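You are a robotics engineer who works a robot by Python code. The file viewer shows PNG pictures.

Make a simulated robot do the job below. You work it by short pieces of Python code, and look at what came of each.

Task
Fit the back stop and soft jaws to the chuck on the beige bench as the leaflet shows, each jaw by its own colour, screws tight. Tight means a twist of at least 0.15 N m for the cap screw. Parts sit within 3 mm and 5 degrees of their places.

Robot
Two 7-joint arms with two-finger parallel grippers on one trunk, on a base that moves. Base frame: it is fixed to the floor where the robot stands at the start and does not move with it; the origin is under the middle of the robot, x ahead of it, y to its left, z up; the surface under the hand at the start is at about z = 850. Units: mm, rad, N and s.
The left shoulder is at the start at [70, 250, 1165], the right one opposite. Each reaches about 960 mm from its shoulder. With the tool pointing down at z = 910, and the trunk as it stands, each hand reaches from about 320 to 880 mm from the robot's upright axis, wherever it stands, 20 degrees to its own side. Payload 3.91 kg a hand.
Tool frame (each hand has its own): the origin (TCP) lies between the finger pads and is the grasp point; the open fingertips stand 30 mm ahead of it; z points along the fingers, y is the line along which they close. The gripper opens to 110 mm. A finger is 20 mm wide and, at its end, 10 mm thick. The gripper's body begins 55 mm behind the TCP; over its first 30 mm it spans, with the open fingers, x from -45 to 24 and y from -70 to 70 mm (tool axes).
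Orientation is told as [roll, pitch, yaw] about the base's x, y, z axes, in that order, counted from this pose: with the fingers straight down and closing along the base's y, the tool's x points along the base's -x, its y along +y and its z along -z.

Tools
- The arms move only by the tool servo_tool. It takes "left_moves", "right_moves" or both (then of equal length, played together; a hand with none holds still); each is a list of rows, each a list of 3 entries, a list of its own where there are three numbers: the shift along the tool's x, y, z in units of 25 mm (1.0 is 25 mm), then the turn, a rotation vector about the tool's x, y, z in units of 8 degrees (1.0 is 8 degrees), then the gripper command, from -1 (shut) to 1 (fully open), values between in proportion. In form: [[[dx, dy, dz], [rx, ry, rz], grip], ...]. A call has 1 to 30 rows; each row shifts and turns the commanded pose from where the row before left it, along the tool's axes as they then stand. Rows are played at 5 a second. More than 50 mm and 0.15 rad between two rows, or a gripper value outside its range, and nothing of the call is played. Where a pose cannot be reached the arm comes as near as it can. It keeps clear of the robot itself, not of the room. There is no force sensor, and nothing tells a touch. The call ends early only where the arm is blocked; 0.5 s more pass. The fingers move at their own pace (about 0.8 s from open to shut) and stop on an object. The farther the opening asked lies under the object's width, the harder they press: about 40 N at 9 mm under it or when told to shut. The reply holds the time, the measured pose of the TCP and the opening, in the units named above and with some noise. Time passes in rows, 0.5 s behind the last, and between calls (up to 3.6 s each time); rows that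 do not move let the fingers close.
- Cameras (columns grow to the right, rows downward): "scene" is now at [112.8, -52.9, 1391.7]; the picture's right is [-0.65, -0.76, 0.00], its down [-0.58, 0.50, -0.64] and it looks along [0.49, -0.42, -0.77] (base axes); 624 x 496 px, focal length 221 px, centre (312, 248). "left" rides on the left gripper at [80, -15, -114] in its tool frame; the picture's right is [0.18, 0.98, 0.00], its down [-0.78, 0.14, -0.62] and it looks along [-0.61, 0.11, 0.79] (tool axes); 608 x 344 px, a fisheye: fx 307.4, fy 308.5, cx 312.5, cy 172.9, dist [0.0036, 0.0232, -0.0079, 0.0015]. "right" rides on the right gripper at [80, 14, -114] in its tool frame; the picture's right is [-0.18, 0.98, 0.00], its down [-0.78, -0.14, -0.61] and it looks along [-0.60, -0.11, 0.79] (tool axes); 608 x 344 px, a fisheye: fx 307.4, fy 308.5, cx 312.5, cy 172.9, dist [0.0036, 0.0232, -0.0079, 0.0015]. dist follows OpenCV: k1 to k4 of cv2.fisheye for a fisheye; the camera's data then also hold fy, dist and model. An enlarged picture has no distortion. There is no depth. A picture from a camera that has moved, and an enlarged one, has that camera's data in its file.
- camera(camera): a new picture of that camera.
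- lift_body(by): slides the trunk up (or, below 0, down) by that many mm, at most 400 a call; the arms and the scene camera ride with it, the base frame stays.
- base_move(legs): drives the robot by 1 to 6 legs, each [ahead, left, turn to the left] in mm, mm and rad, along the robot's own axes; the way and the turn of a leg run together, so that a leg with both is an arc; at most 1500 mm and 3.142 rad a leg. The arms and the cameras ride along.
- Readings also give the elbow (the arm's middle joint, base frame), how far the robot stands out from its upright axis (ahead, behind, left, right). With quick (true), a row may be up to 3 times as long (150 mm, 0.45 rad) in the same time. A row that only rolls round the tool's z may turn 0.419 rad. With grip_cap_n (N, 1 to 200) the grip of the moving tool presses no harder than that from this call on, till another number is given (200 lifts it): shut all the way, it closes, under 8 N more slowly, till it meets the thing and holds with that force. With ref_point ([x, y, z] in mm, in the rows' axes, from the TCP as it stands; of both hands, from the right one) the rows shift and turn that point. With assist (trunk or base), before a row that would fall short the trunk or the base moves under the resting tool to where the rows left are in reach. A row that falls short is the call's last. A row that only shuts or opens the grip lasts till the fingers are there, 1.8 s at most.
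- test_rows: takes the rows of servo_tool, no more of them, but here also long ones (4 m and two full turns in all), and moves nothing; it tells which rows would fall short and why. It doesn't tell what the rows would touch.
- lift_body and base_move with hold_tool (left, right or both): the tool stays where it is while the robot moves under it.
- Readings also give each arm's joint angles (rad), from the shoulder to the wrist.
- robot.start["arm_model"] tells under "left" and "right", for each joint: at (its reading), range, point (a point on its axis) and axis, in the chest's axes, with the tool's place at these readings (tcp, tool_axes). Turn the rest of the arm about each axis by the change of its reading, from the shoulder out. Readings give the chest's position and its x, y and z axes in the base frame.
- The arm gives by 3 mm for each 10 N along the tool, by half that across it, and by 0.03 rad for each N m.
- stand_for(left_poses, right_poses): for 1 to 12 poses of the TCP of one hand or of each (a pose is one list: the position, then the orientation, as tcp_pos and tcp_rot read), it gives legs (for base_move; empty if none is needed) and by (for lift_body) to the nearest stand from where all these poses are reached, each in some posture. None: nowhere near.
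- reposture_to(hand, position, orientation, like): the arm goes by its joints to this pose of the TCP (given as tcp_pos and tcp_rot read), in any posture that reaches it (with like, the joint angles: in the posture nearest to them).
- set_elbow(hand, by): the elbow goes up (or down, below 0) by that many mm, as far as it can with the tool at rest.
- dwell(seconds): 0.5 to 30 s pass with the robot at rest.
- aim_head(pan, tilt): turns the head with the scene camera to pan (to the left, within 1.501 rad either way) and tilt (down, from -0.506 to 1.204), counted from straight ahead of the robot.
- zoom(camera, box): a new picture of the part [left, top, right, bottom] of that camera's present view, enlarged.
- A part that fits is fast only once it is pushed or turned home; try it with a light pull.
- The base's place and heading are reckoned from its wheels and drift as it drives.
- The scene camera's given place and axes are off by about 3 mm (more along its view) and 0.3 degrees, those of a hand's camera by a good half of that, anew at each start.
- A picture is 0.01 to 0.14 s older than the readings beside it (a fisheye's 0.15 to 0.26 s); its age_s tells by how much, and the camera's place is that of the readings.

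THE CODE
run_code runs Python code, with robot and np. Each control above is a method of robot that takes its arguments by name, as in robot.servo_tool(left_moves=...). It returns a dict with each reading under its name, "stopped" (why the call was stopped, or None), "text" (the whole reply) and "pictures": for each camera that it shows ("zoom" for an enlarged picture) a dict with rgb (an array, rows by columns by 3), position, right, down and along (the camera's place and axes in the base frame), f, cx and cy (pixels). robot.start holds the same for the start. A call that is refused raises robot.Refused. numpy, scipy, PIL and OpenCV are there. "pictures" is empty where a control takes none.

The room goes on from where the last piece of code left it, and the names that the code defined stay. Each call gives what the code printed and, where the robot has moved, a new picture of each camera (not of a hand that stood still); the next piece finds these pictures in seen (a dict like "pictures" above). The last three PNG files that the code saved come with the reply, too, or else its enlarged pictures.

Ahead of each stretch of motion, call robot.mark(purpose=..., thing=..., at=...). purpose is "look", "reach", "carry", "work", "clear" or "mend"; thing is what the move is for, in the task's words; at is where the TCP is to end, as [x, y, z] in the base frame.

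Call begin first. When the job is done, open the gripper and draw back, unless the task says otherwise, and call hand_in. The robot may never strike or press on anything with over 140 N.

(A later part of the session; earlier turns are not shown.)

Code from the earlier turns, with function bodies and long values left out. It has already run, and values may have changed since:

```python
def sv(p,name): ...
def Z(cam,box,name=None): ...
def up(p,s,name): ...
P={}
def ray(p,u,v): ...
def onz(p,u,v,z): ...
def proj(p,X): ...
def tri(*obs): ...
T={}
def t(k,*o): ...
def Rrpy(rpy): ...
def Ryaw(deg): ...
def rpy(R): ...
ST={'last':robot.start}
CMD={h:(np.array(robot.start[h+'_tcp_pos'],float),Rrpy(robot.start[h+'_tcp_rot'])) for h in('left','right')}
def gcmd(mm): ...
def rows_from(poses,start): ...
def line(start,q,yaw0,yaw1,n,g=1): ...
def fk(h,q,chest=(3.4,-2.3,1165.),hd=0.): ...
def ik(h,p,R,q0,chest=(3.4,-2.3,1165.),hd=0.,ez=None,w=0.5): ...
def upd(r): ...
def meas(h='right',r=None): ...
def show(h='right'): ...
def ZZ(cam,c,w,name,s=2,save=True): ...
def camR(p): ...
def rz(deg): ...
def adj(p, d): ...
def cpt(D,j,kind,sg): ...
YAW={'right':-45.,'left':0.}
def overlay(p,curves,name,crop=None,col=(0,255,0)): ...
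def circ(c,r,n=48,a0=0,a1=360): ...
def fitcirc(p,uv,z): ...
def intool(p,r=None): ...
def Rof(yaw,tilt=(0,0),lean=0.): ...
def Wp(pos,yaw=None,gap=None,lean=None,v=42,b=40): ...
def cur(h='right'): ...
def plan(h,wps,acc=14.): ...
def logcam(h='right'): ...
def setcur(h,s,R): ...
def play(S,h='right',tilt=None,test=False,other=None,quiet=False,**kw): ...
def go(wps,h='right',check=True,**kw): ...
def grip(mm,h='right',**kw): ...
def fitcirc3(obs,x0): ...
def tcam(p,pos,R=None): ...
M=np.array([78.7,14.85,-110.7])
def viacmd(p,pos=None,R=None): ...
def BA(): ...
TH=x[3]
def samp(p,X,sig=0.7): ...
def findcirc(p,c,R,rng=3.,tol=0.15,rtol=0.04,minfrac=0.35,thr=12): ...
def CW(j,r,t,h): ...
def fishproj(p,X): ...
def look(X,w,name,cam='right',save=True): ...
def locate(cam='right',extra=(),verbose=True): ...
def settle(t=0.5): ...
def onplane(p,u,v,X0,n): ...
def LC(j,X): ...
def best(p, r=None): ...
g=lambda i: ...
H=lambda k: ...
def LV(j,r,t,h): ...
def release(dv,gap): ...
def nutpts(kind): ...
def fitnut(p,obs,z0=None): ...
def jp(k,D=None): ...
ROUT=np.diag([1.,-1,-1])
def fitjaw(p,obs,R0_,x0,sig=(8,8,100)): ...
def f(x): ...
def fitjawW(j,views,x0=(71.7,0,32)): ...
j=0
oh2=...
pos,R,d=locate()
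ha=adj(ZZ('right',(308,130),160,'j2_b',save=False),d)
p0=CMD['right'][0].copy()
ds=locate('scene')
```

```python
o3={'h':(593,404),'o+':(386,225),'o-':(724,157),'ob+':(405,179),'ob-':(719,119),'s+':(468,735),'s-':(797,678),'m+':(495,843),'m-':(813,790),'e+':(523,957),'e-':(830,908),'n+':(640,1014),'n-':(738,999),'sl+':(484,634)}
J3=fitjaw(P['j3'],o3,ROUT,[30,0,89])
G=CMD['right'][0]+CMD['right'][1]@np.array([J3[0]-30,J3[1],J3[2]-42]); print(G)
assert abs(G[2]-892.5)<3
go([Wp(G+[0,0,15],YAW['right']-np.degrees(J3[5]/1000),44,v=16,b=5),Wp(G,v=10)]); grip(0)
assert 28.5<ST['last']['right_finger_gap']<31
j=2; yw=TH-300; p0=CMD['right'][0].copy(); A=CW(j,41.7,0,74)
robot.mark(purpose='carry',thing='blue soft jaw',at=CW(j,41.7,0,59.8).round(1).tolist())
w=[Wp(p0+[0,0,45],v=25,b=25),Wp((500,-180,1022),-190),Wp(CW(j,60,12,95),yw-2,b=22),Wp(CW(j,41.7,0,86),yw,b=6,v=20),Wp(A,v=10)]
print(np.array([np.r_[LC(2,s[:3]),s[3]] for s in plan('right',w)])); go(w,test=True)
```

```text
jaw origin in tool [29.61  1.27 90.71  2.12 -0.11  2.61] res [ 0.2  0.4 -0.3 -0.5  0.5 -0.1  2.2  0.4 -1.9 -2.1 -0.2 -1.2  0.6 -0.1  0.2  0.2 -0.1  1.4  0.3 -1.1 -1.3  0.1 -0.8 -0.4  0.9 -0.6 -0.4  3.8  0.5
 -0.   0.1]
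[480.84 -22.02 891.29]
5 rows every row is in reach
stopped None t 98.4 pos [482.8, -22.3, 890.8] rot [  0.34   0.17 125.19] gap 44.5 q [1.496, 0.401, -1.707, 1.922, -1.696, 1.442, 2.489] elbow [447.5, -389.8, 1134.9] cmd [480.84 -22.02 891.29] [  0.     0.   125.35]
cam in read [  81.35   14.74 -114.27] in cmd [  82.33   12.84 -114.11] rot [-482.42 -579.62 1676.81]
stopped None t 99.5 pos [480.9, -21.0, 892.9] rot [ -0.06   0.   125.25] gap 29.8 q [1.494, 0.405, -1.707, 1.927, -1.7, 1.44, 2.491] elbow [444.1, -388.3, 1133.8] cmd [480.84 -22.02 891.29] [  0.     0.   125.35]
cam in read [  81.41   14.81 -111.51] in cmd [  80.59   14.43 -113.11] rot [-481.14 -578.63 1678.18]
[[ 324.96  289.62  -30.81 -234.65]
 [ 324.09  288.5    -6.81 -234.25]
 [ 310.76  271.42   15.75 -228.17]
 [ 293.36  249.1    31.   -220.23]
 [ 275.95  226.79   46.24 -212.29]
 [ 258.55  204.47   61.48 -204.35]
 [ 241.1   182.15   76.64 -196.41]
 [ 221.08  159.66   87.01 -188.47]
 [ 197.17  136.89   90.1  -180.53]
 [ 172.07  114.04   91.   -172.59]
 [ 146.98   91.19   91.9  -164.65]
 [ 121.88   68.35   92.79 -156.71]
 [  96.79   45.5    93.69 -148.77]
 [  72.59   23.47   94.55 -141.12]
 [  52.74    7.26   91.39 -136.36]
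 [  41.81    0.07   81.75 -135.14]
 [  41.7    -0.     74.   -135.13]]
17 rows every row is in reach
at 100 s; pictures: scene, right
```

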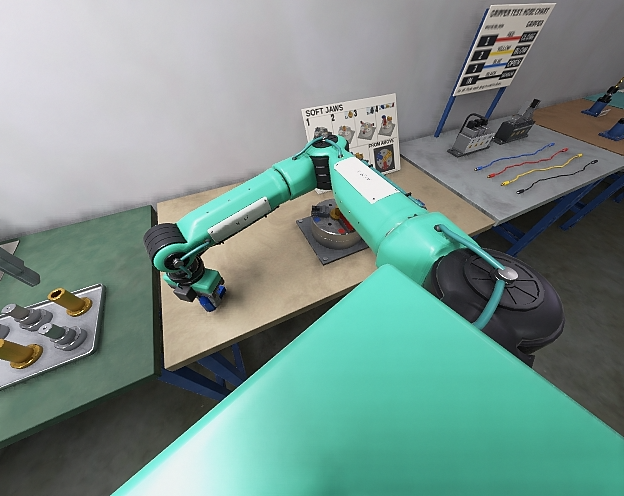

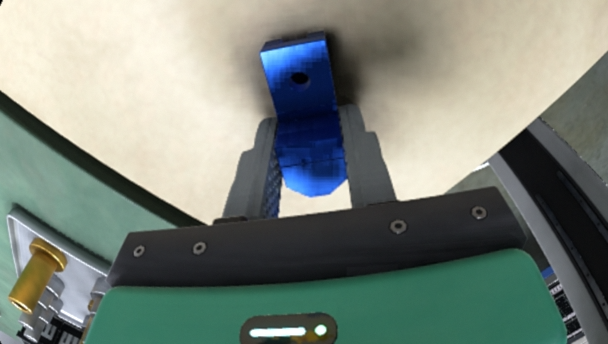

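```python
go(w); settle()
pos,R,d=locate(); ha=adj(ZZ('right',(308,110),190,'j3_a'),d); ds=locate('scene'); sa=adj(look(CW(j,55,0,35),50,'j3_s','scene'),ds)
```

```text
17 rows every row is in reach
stopped None t 104.0 pos [484.5, -428.4, 1006.0] rot [  -0.17   -0.17 -135.33] gap 29.8 q [1.618, 1.353, -1.532, 2.007, -1.527, 1.642, -0.124] elbow [174.9, -634.8, 1170.5] cmd [ 484.4  -427.11 1006.96] [   0.      0.   -135.13]
cam in read [  78.51   13.48 -114.18] in cmd [  77.96   15.08 -112.94] rot [-481.24 -575.41 1678.63]
dots [(0, np.float64(0.89)), (1, np.float64(1.0)), (2, np.float64(0.74)), (4, np.float64(0.57)), (5, np.float64(0.99)), (7, np.float64(0.56)), (8, np.float64(1.0))] res 0.6 d [-0.09  0.39 -1.04  0.09 -0.51  0.45]
true tcp [ 483.77 -427.2  1008.14] minus cmd [-0.63 -0.09  1.17] minus read [-0.73  1.2   2.14] rot err mrad [ 1.29  0.69 -2.41]
dots [(0, np.float64(0.6)), (2, np.float64(0.91)), (4, np.float64(0.93)), (6, np.float64(0.88)), (7, np.float64(0.94))] res 0.4 d [-2.77  1.46  3.37 -0.68  1.87 -3.22]
at 105 s; pictures: scene, right, j3_a.png, j3_s.png
```

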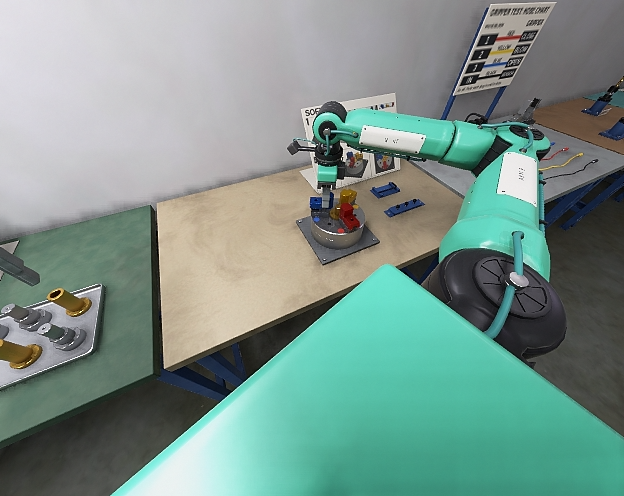

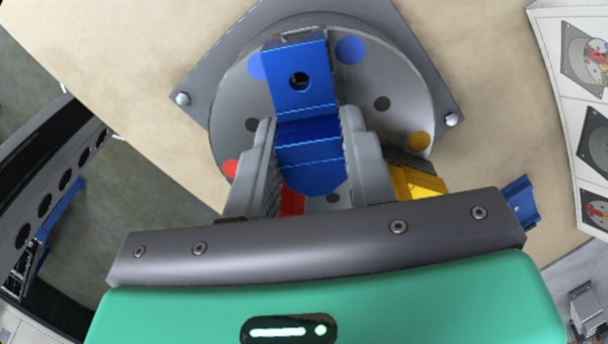

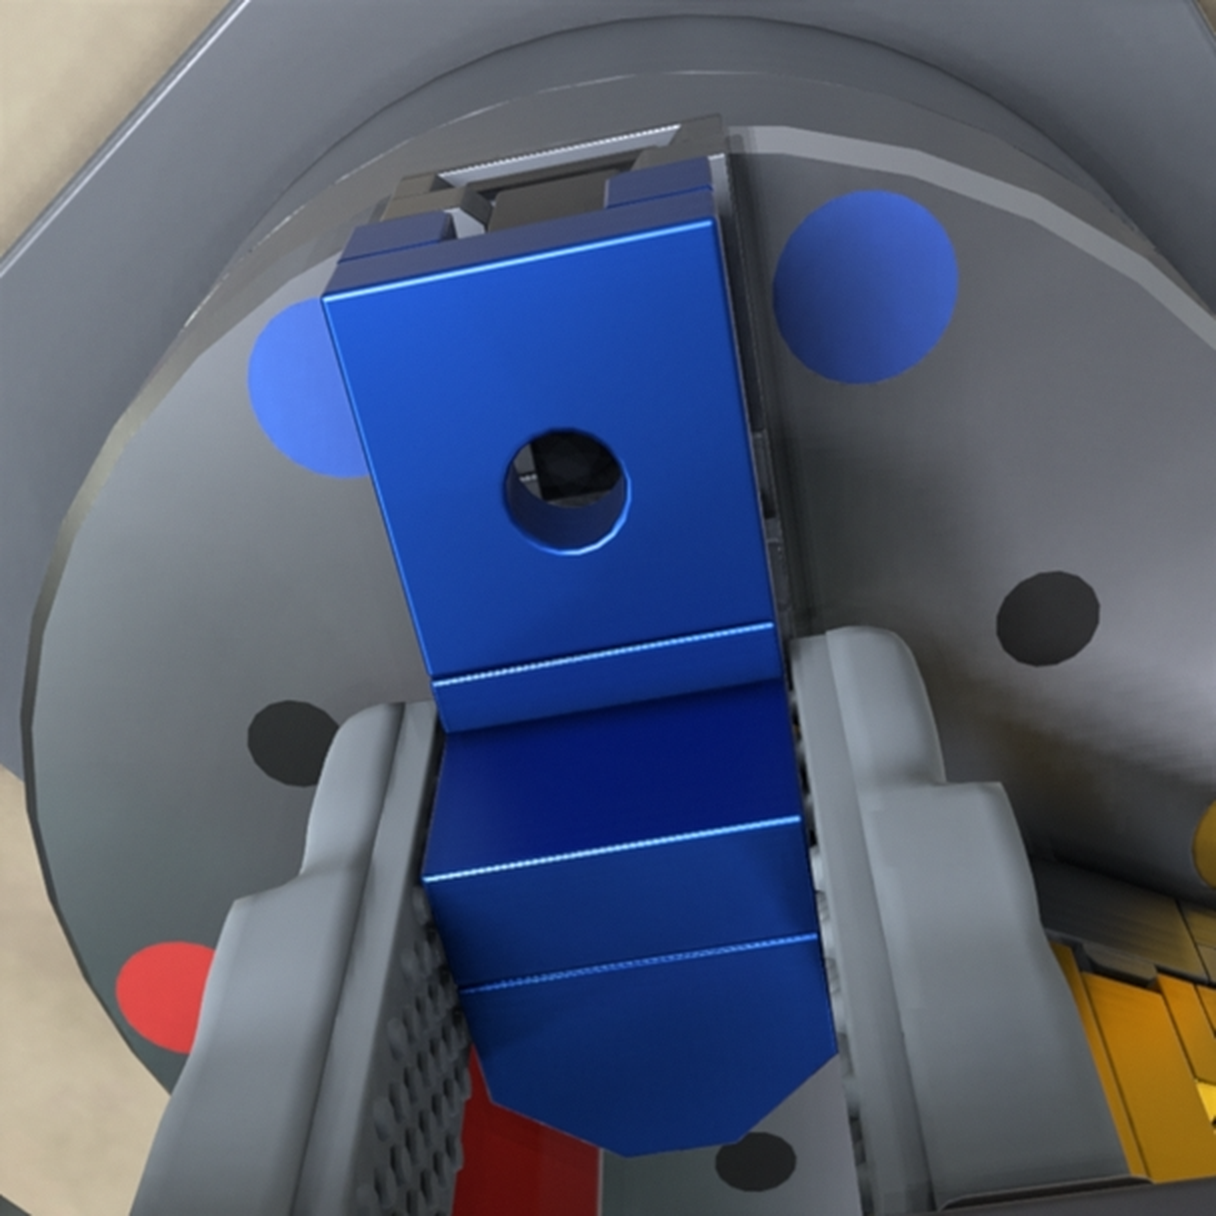

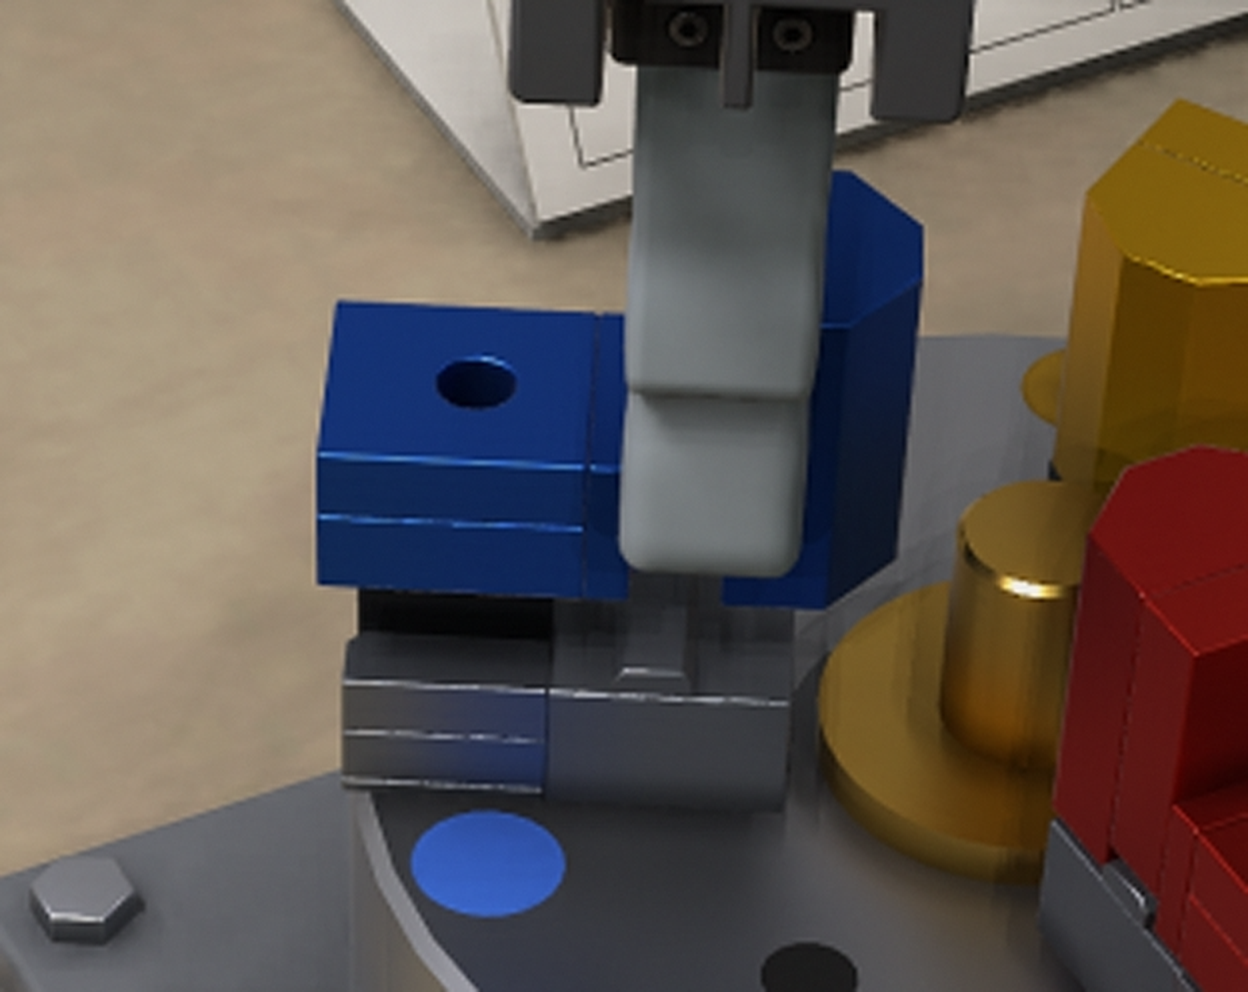

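```python
oh3={'h':(567,491),'o+':(322,300),'o-':(715,222),'ob+':(356,227),'ob-':(709,156),'s+':(423,880),'s-':(802,818),'m+':(460,990),'m-':(819,933),'e+':(492,1101),'e-':(838,1052),'n+':(626,1157),'n-':(738,1141),'sl+':(447,733)}
os3={'h':(477,381),'o+':(319,455),'o-':(338,301),'ob+':(317,583),'eb+':(825,608),'e+':(847,326),'n+':(920,281),'n-':(923,225),'e-':(850,172),'nb+':(896,558)}
fitjawW(2,[(ha,oh3,2)]);X=fitjawW(2,[(ha,oh3,2),(sa,os3,2)])
n=LV(2,0,1,0)
for nm,uv,tt in [('gr out',(628,597),14.7),('gr in',(722,602),14.7),('ten out',(614,690),15.8),('ten in',(691,693),15.8),('m end',(344,680),15.8),('seam',(547,689),15.8),('jaw seam',(581,596),14.7)]: print(nm,LC(2,onplane(sa,*uv,CW(2,0,tt,0),n)))
```

```text
jaw origin (r,t,h) [70.34  0.37 32.79] rot mrad [-2.62 -9.63  4.02] groove centre [45.44  0.27 32.55] max res 1.9
jaw origin (r,t,h) [69.88  0.46 32.12] rot mrad [-3.18 -5.02  5.54] groove centre [44.98  0.32 31.99] max res 2.6
gr out [50.29 14.7  31.87]
gr in [39.   14.7  31.86]
ten out [51.42 15.8  18.17]
ten in [42.04 15.8  18.34]
m end [84.43 15.8  17.49]
seam [59.59 15.8  17.76]
jaw seam [55.93 14.7  31.65]
at 105 s; pictures: none, as the robot has not moved
```

```python
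p0=CMD['right'][0].copy()
go([Wp(p0+LV(j,2.1,-.35,-3),YAW['right']-0.25,v=4,b=1),Wp(p0+LV(j,2.1,-.35,-16.3),v=4)]); settle()
pos,R,d=locate(); ha=adj(ZZ('right',(308,110),190,'j3_b'),d); fitjawW(2,[(ha,oh3,2)],(71.7,0,18)); ds=locate('scene'); sa=adj(look(CW(j,55,0,35),50,'j3_s','scene'),ds)
```

```text
5 rows every row is in reach
stopped None t 105.7 pos [486.6, -426.3, 993.4] rot [  -0.17   -0.06 -135.33] gap 29.8 q [1.592, 1.349, -1.543, 2.005, -1.546, 1.611, -0.124] elbow [179.5, -638.9, 1168.9] cmd [ 486.14 -425.88  990.66] [   0.      0.   -135.38]
cam in read [  79.67   15.39 -112.73] in cmd [  79.83   16.29 -115.34] rot [-480.38 -574.97 1678.19]
dots [(1, np.float64(1.0)), (2, np.float64(0.71)), (4, np.float64(0.52)), (5, np.float64(0.99)), (7, np.float64(0.66)), (8, np.float64(1.0))] res 0.9 d [-2.53  0.   -1.2   0.4  -0.52 -0.44]
true tcp [ 485.54 -425.76  993.93] minus cmd [-0.6   0.12  3.27] minus read [-1.06  0.54  0.53] rot err mrad [ 3.08 -0.55  1.37]
jaw origin (r,t,h) [72.69  0.15 18.6 ] rot mrad [ -2.31 -11.64   3.42] groove centre [47.8   0.06 18.31] max res 1.9
dots [(0, np.float64(0.6)), (2, np.float64(0.92)), (4, np.float64(0.97)), (6, np.float64(0.89)), (7, np.float64(0.91))] res 0.4 d [-2.45  1.43  3.33 -0.85  2.3  -3.37]
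at 106 s; pictures: scene, right, j3_b.png, j3_s.png
```

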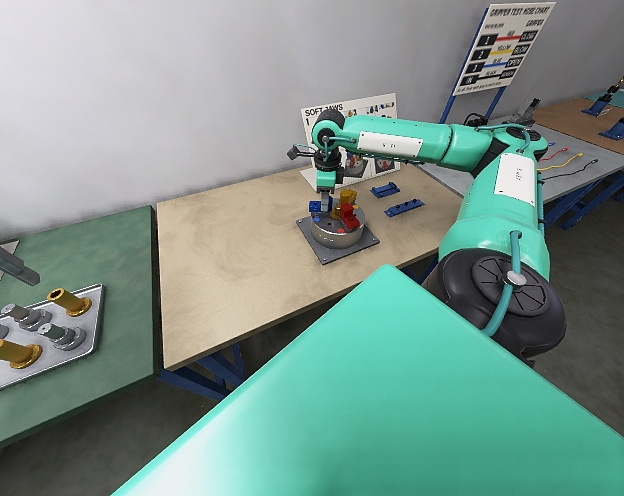

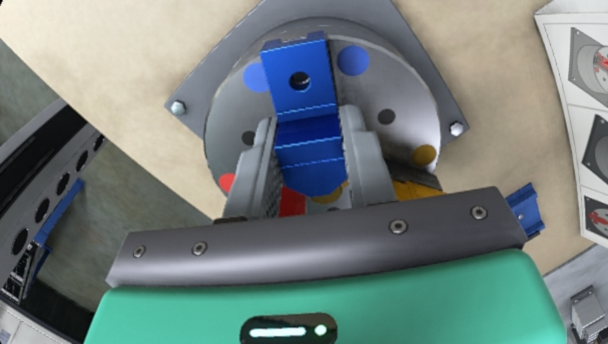

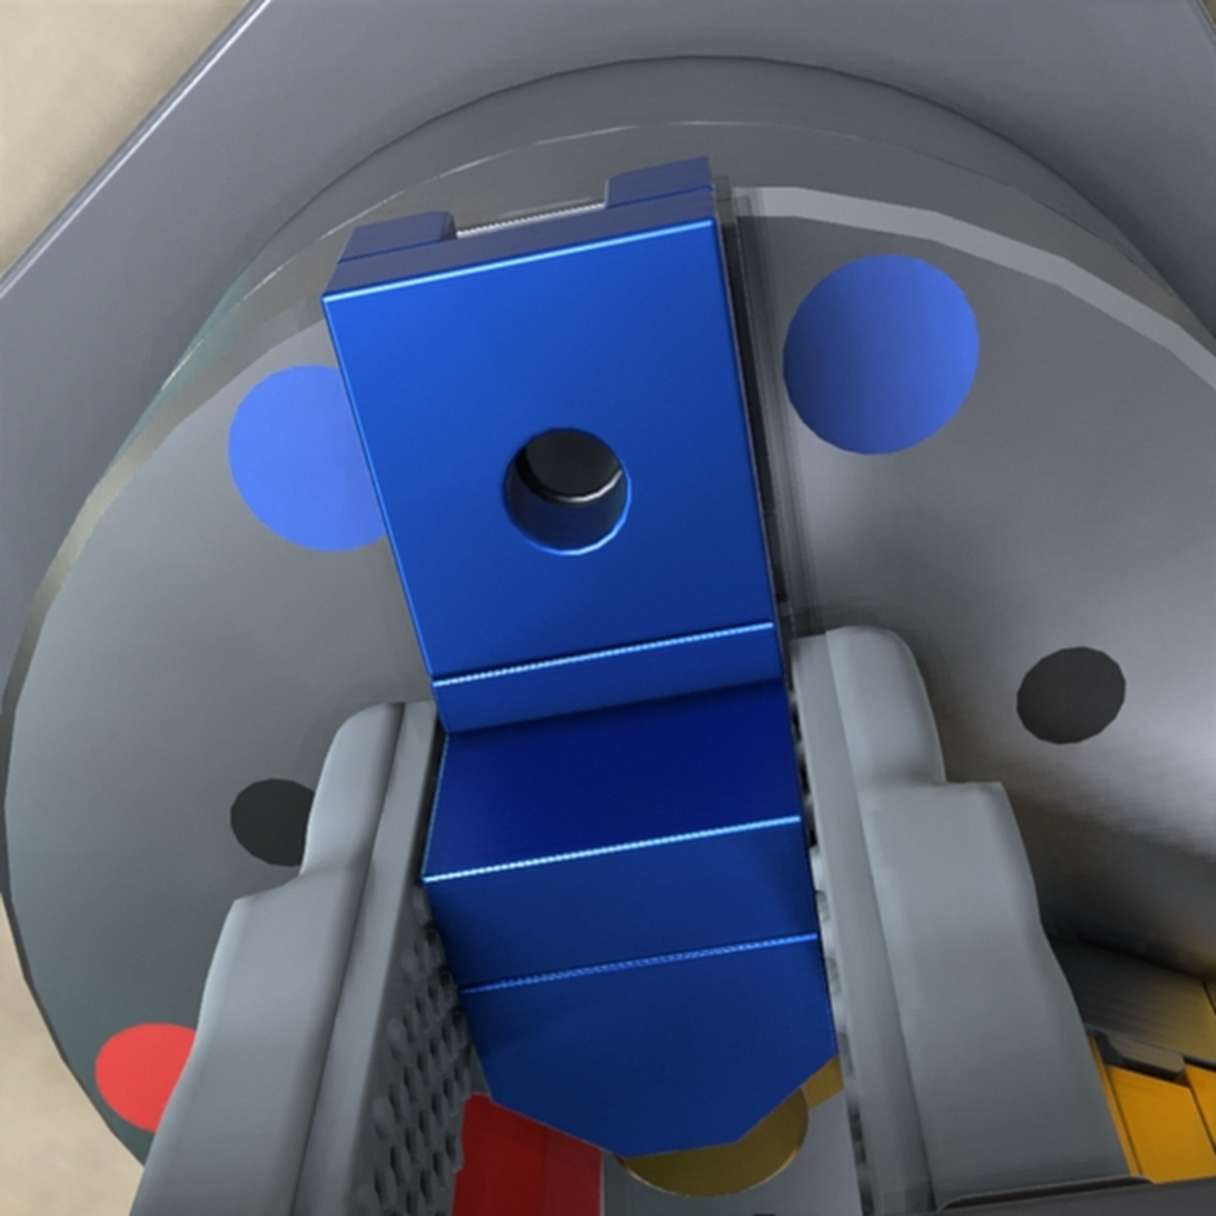

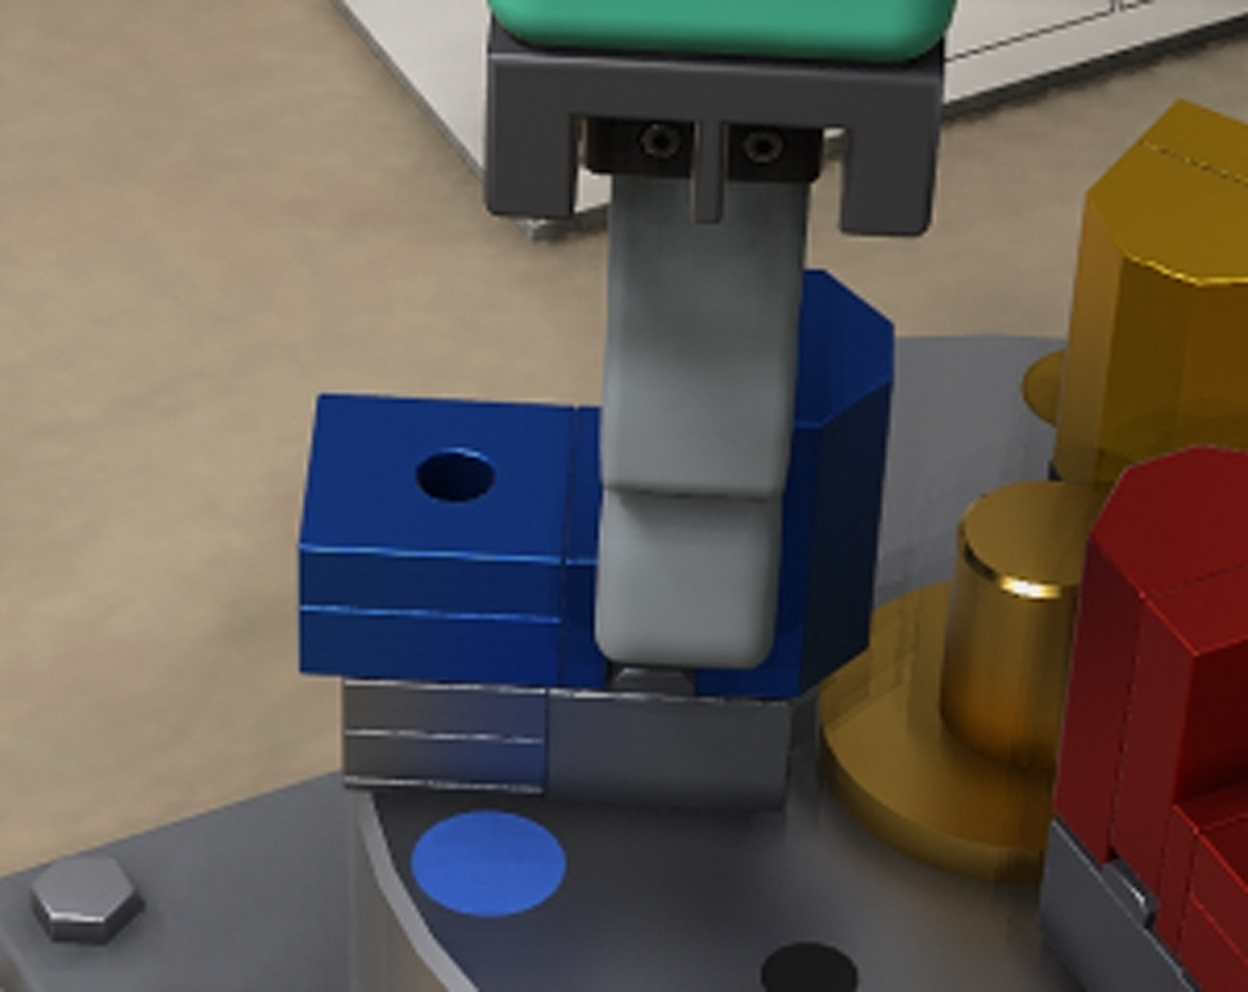

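```python
a=adj(P['r_p3'],g(0)); b=adj(P['r1_scr'],g(1)); c=adj(P['s_p3'],g(2))
t('scr1',(a,783,472),(b,668,618),(c,628,624)); t('scr2',(a,581,456),(b,530,760),(c,761,578)); t('scr3',(a,375,439),(b,402,888),(c,892,533))
t('hold',(a,921,369),(b,699,385),(c,575,755))
print(fitcirc(b,[(622,608),(640,583),(672,584),(705,602),(714,628),(690,654),(650,647)],T['scr1'][2]))
q=tcam(P['n1_g'],M)
for nm,uv in dict(tipin=(757,690),tipout=(985,695),out1=(1010,755),out2=(1030,860),out3=(1047,975),thick=(1130,977),L1=(270,800),L2=(240,900),L3=(217,1085)).items():
    print(nm,[onplane(q,*uv,np.array([xx,0,0.]),np.array([1.,0,0])) for xx in (10,7)])
```

```text
scr1 [ 386.94 -706.63  878.25] [0.61, 0.44, 0.43]
scr2 [ 376.61 -744.88  878.34] [0.6, 0.46, 0.37]
scr3 [ 366.03 -783.32  878.25] [0.45, 0.43, 0.56]
hold [ 376.35 -678.44  861.53] [0.6, 0.55, 0.69]
(array([ 387.49, -706.53,    6.5 ]), np.float64(0.39082645840390207))
tipin [array([10.  ,  6.58, 29.35]), array([ 7.  ,  6.22, 35.46])]
tipout [array([10.  , 16.5 , 25.28]), array([ 7.  , 16.58, 31.22])]
out1 [array([10.  , 17.13, 19.5 ]), array([ 7.  , 17.23, 25.18])]
out2 [array([10.  , 17.22, 10.49]), array([ 7.  , 17.32, 15.78])]
out3 [array([10.  , 17.12,  1.64]), array([ 7.  , 17.22,  6.55])]
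thick [array([10.  , 20.16,  0.59]), array([ 7.  , 20.39,  5.45])]
L1 [array([ 10.  , -15.51,  26.45]), array([  7.  , -16.84,  32.44])]
L2 [array([ 10.  , -16.01,  17.68]), array([  7.  , -17.35,  23.29])]
L3 [array([ 10.  , -15.46,   2.99]), array([  7.  , -16.78,   7.95])]
at 106 s; pictures: none, as the robot has not moved
```

```python
robot.mark(purpose='clear',thing='blue soft jaw',at=(CMD['right'][0]+[0,0,45]).round(1).tolist())
release([0,0,2.0],44)
p0=CMD['right'][0].copy(); S1=np.array([387.2,-706.6,901.3])
robot.mark(purpose='reach',thing='cap screw',at=S1.round(1).tolist())
go([Wp(p0+[0,0,56],v=25,b=15),Wp((420,-610,1040),-70,26,b=40),Wp(S1+[0,0,65],-43,b=25),Wp(S1+[0,0,20],v=18)]); settle()
ZZ('right',(308,105),102,'c1'); ds=locate('scene'); sa=adj(look(CW(0,0,0,35),65,'jaws_s','scene'),ds)
```

```text
gap 44.2
17 rows every row is in reach
stopped None t 111.0 pos [387.6, -707.4, 920.8] rot [  0.06   0.23 -43.26] gap 26.5 q [1.566, 1.738, -1.7, 1.634, -1.576, 1.435, -2.491] elbow [25.8, -648.4, 1162.6] cmd [ 387.2 -706.6  921.3] [  0.   0. -43.]
cam in read [  79.83   16.18 -112.67] in cmd [  78.47   16.11 -112.5 ] rot [-481.76 -578.53 1678.86]
dots [(0, np.float64(0.59)), (2, np.float64(0.89)), (4, np.float64(0.96)), (6, np.float64(0.86)), (7, np.float64(0.94))] res 0.6 d [-2.51  0.99  4.49  0.4   2.85 -3.13]
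at 111 s; pictures: scene, right, c1.png, jaws_s.png
```

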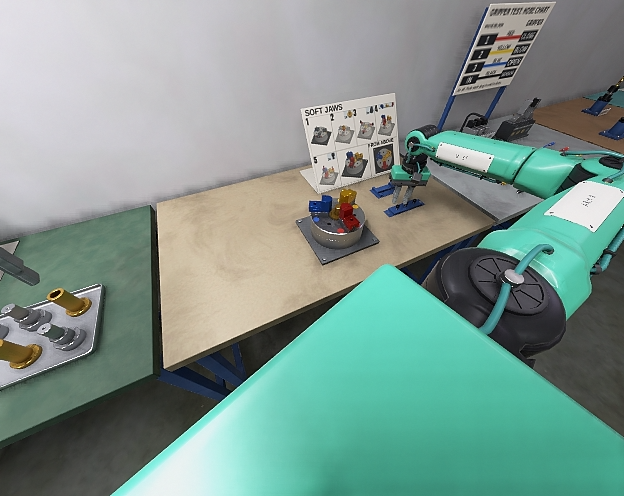

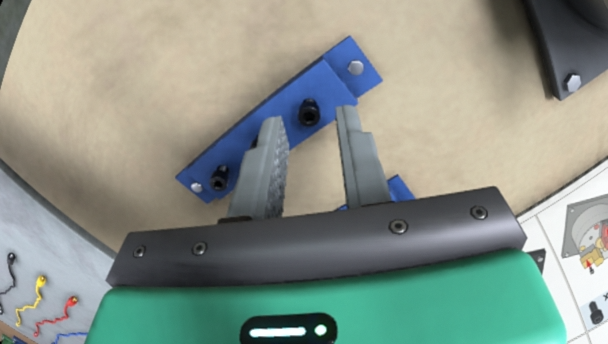

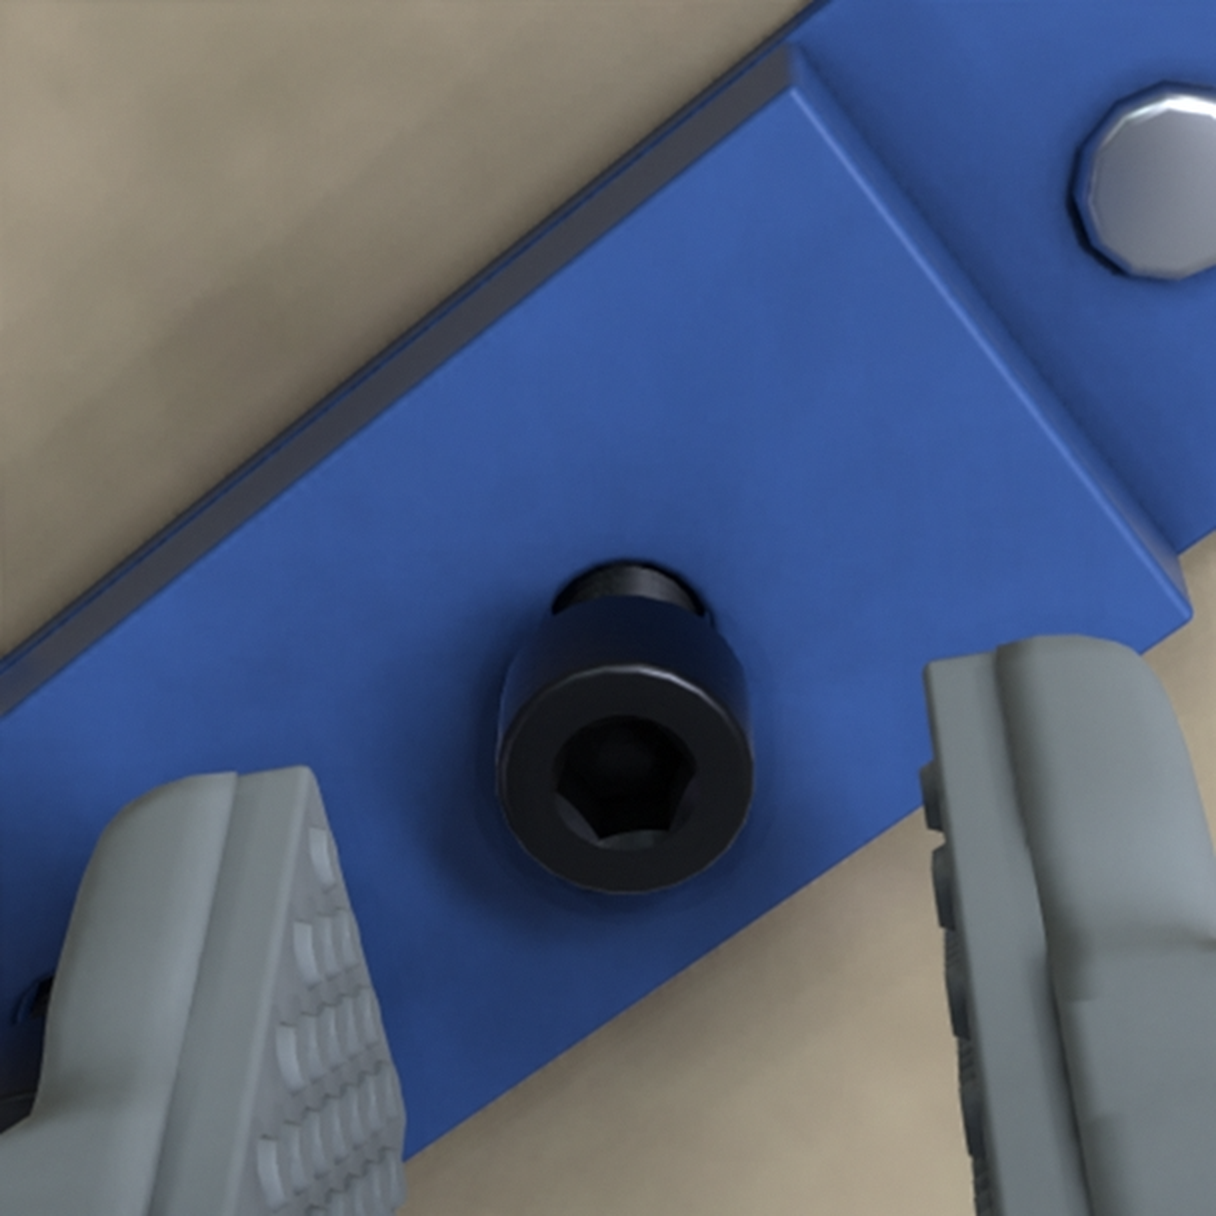

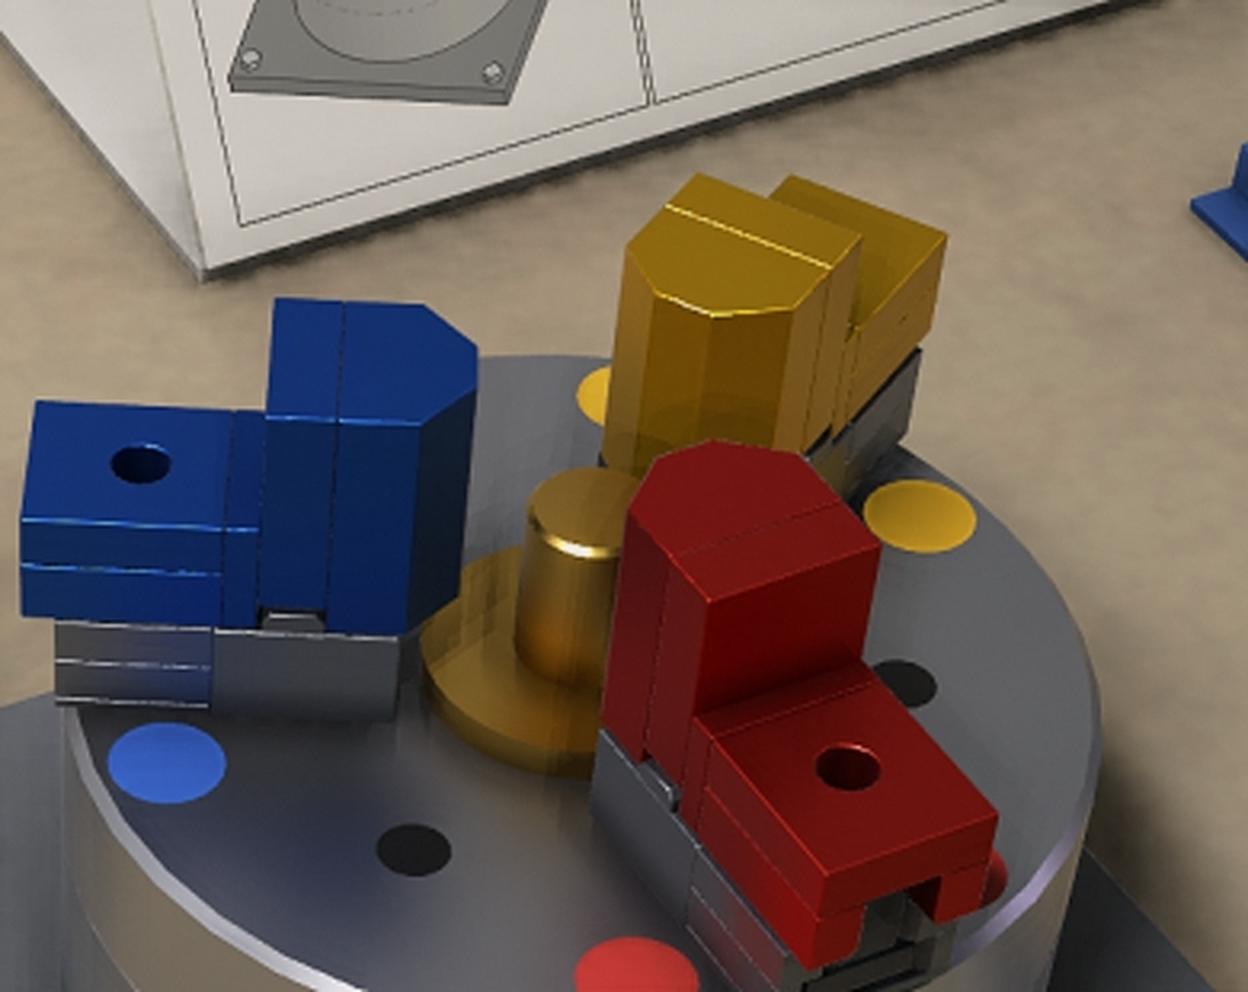

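```python
q=tcam(P['c1'],M); hp=[(625,664),(560,684),(515,727),(497,778),(510,830),(560,878),(630,895),(700,873),(743,828),(756,775),(738,718),(690,678)]
for z in(41,42,43,44): print(z,fitcirc(q,hp,z),'bottom edge',onz(q,630,595,z+8),onz(q,630,595,z+10),'shank',onz(q,628,561,z+16.8))
print(best(P['c1'])[0])
hs=adj(look([387,-707,870],40,'c1_s','scene'),ds)
```

```text
41 (array([ 0.53, -1.19,  6.31]), np.float64(0.14105954035684665)) bottom edge [ 6.6   0.02 49.  ] [ 5.69 -0.17 51.  ] shank [ 4.52 -0.55 57.8 ]
42 (array([ 0.01, -1.3 ,  6.36]), np.float64(0.1419894017634089)) bottom edge [ 6.15 -0.08 50.  ] [ 5.24 -0.26 52.  ] shank [ 4.08 -0.65 58.8 ]
43 (array([-0.5, -1.4,  6.4]), np.float64(0.14291926026885715)) bottom edge [ 5.69 -0.17 51.  ] [ 4.79 -0.36 53.  ] shank [ 3.64 -0.74 59.8 ]
44 (array([-1.02, -1.51,  6.44]), np.float64(0.14384911759401575)) bottom edge [ 5.24 -0.26 52.  ] [ 4.34 -0.45 54.  ] shank [ 3.2  -0.83 60.8 ]
[ 387.88 -706.51  921.35]
at 111 s; pictures: c1_s.png
```

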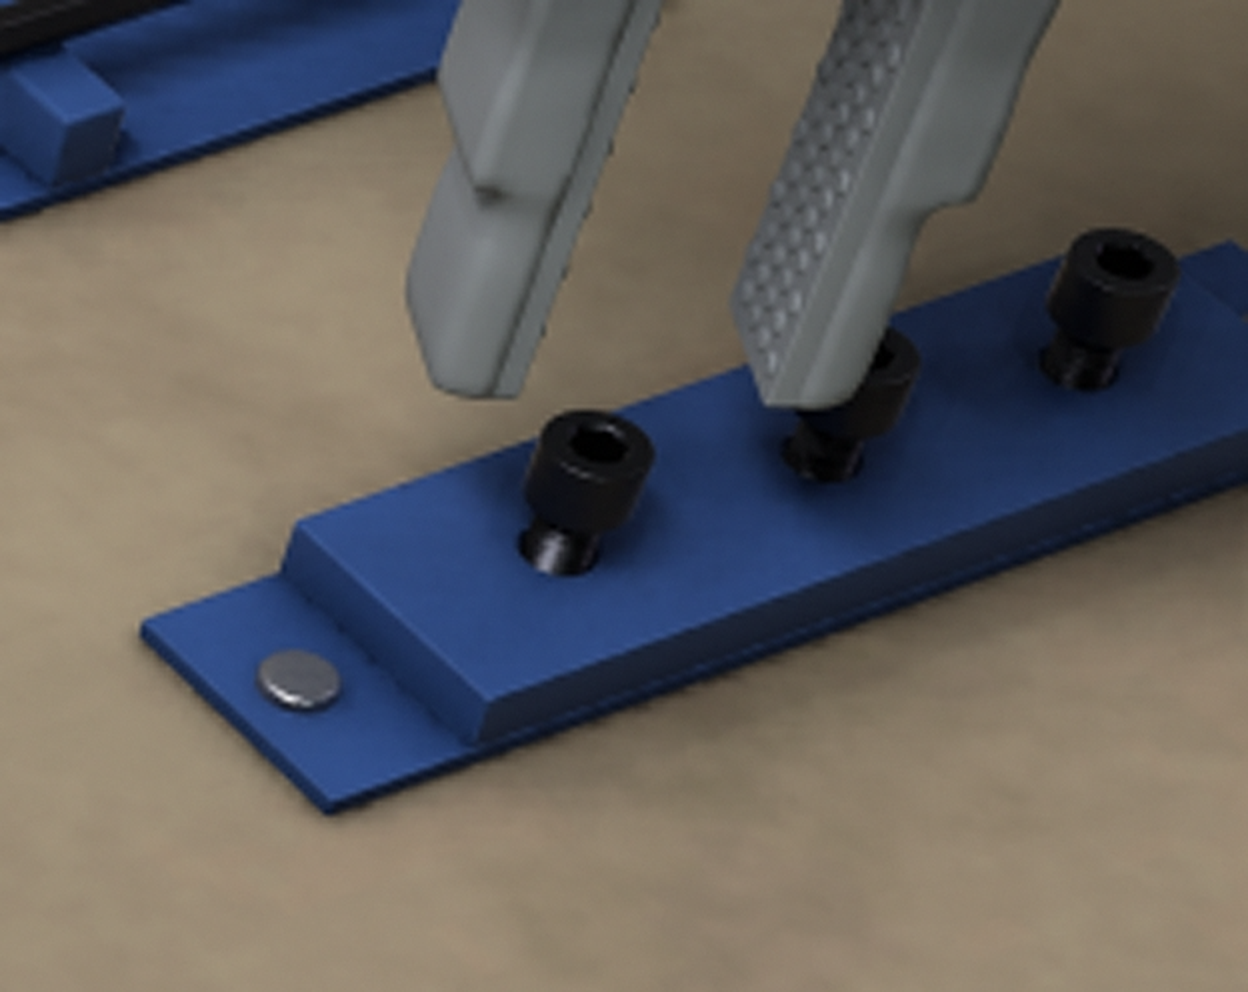

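```python
G=CMD['right'][0]+CMD['right'][1]@np.array([-1.0,-1.5,20.2])
go([Wp(G+[0,0,9],gap=22,v=8,b=4),Wp(G,v=7)]); settle(); ZZ('right',(308,115),102,'c1_pre')
q=tcam(P['c1_pre'],M); overlay(q,[circ([0,0,23.9],6.5),circ([0,0,31.5],6.5)],'c1_pre.png')
```

```text
3 rows every row is in reach
stopped None t 112.5 pos [387.0, -710.6, 901.2] rot [  0.06   0.34 -43.26] gap 21.3 q [1.538, 1.73, -1.728, 1.616, -1.571, 1.381, -2.499] elbow [27.9, -646.9, 1165.0] cmd [ 386.91 -708.38  901.1 ] [  0.   0. -43.]
cam in read [  80.5    15.49 -112.6 ] in cmd [  78.17   14.17 -113.2 ] rot [-481.88 -578.33 1680.68]
at 113 s; pictures: scene, right, c1_pre.png
```

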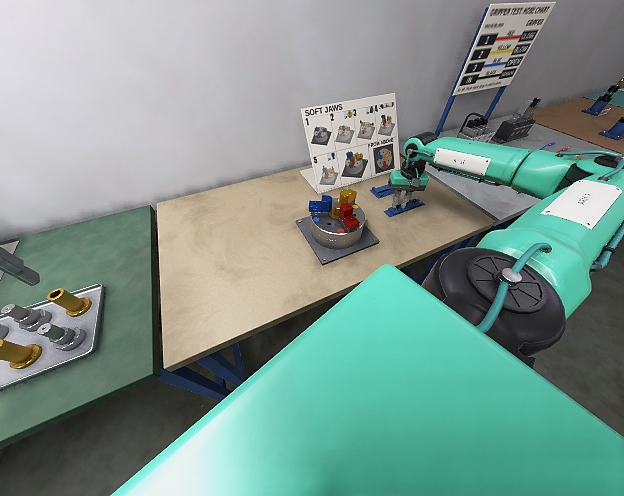

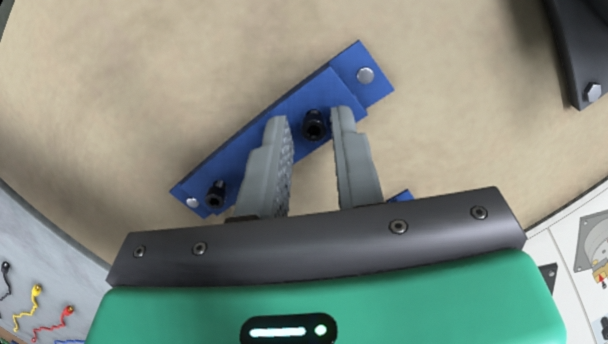

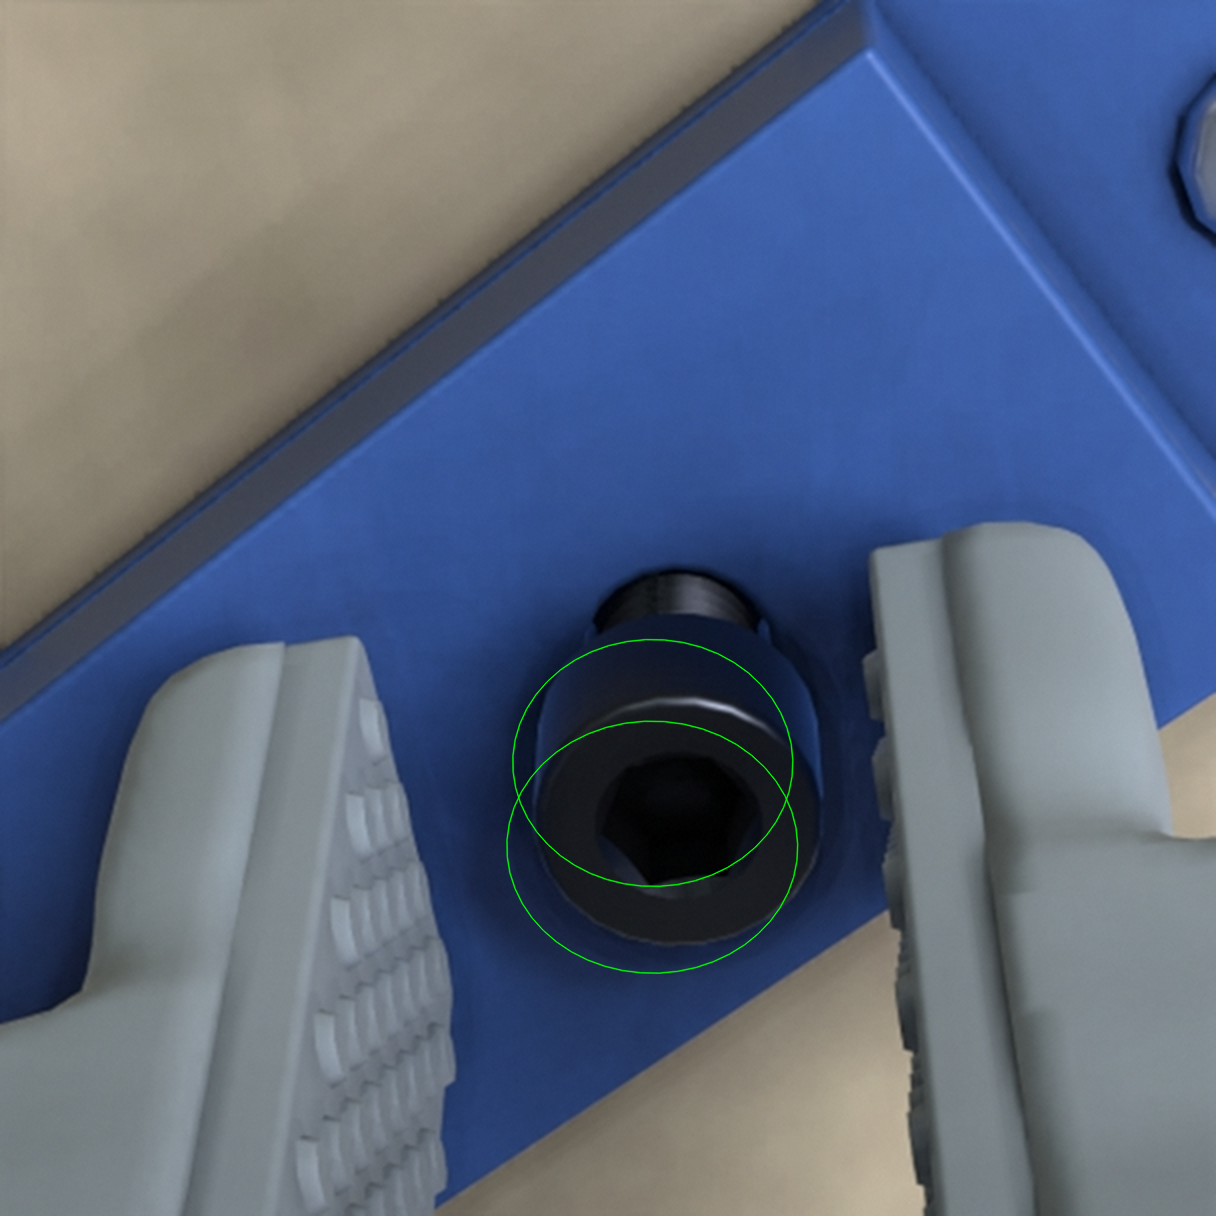

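```python
def headfit(p,z=23.9,c0=(0,0),R=6.45,name=None):
    q=tcam(p,M); o=findcirc(q,[c0[0],c0[1],z],R,rng=2.0,rtol=0.03,minfrac=0.25,thr=6)
    if name: overlay(q,[circ([0,0,z],R)]+([circ(o[0],o[1])] if o else []),name)
    return o
print(fitcirc(tcam(P['c1_pre'],M),[(675,697),(600,716),(555,760),(537,820),(555,880),(610,928),(680,945),(755,925),(805,875),(823,818),(805,760),(750,713)],23.9))
G=CMD['right'][0]+CMD['right'][1]@np.array([1.0,1.1,0])
go([Wp(G,v=1)]); settle(); p=ZZ('right',(308,115),102,'c1_pre',save=False); print(headfit(p,name='a.png'))
```

```text
(array([1.13, 1.45, 6.33]), np.float64(0.07505263165043807))
2 rows every row is in reach
stopped None t 113.7 pos [387.0, -707.7, 899.2] rot [  0.06   0.34 -43.26] gap 21.3 q [1.534, 1.731, -1.728, 1.628, -1.573, 1.379, -2.491] elbow [26.2, -647.3, 1163.5] cmd [ 386.93 -706.89  901.1 ] [  0.   0. -43.]
cam in read [  80.73   15.28 -113.4 ] in cmd [  79.37   14.99 -112.  ] rot [-482.33 -578.66 1679.53]
(array([-1.94, -0.61, 23.9 ]), np.float64(6.330510382761831), np.float64(0.7555555555555555))
at 114 s; pictures: scene, right, a.png
```

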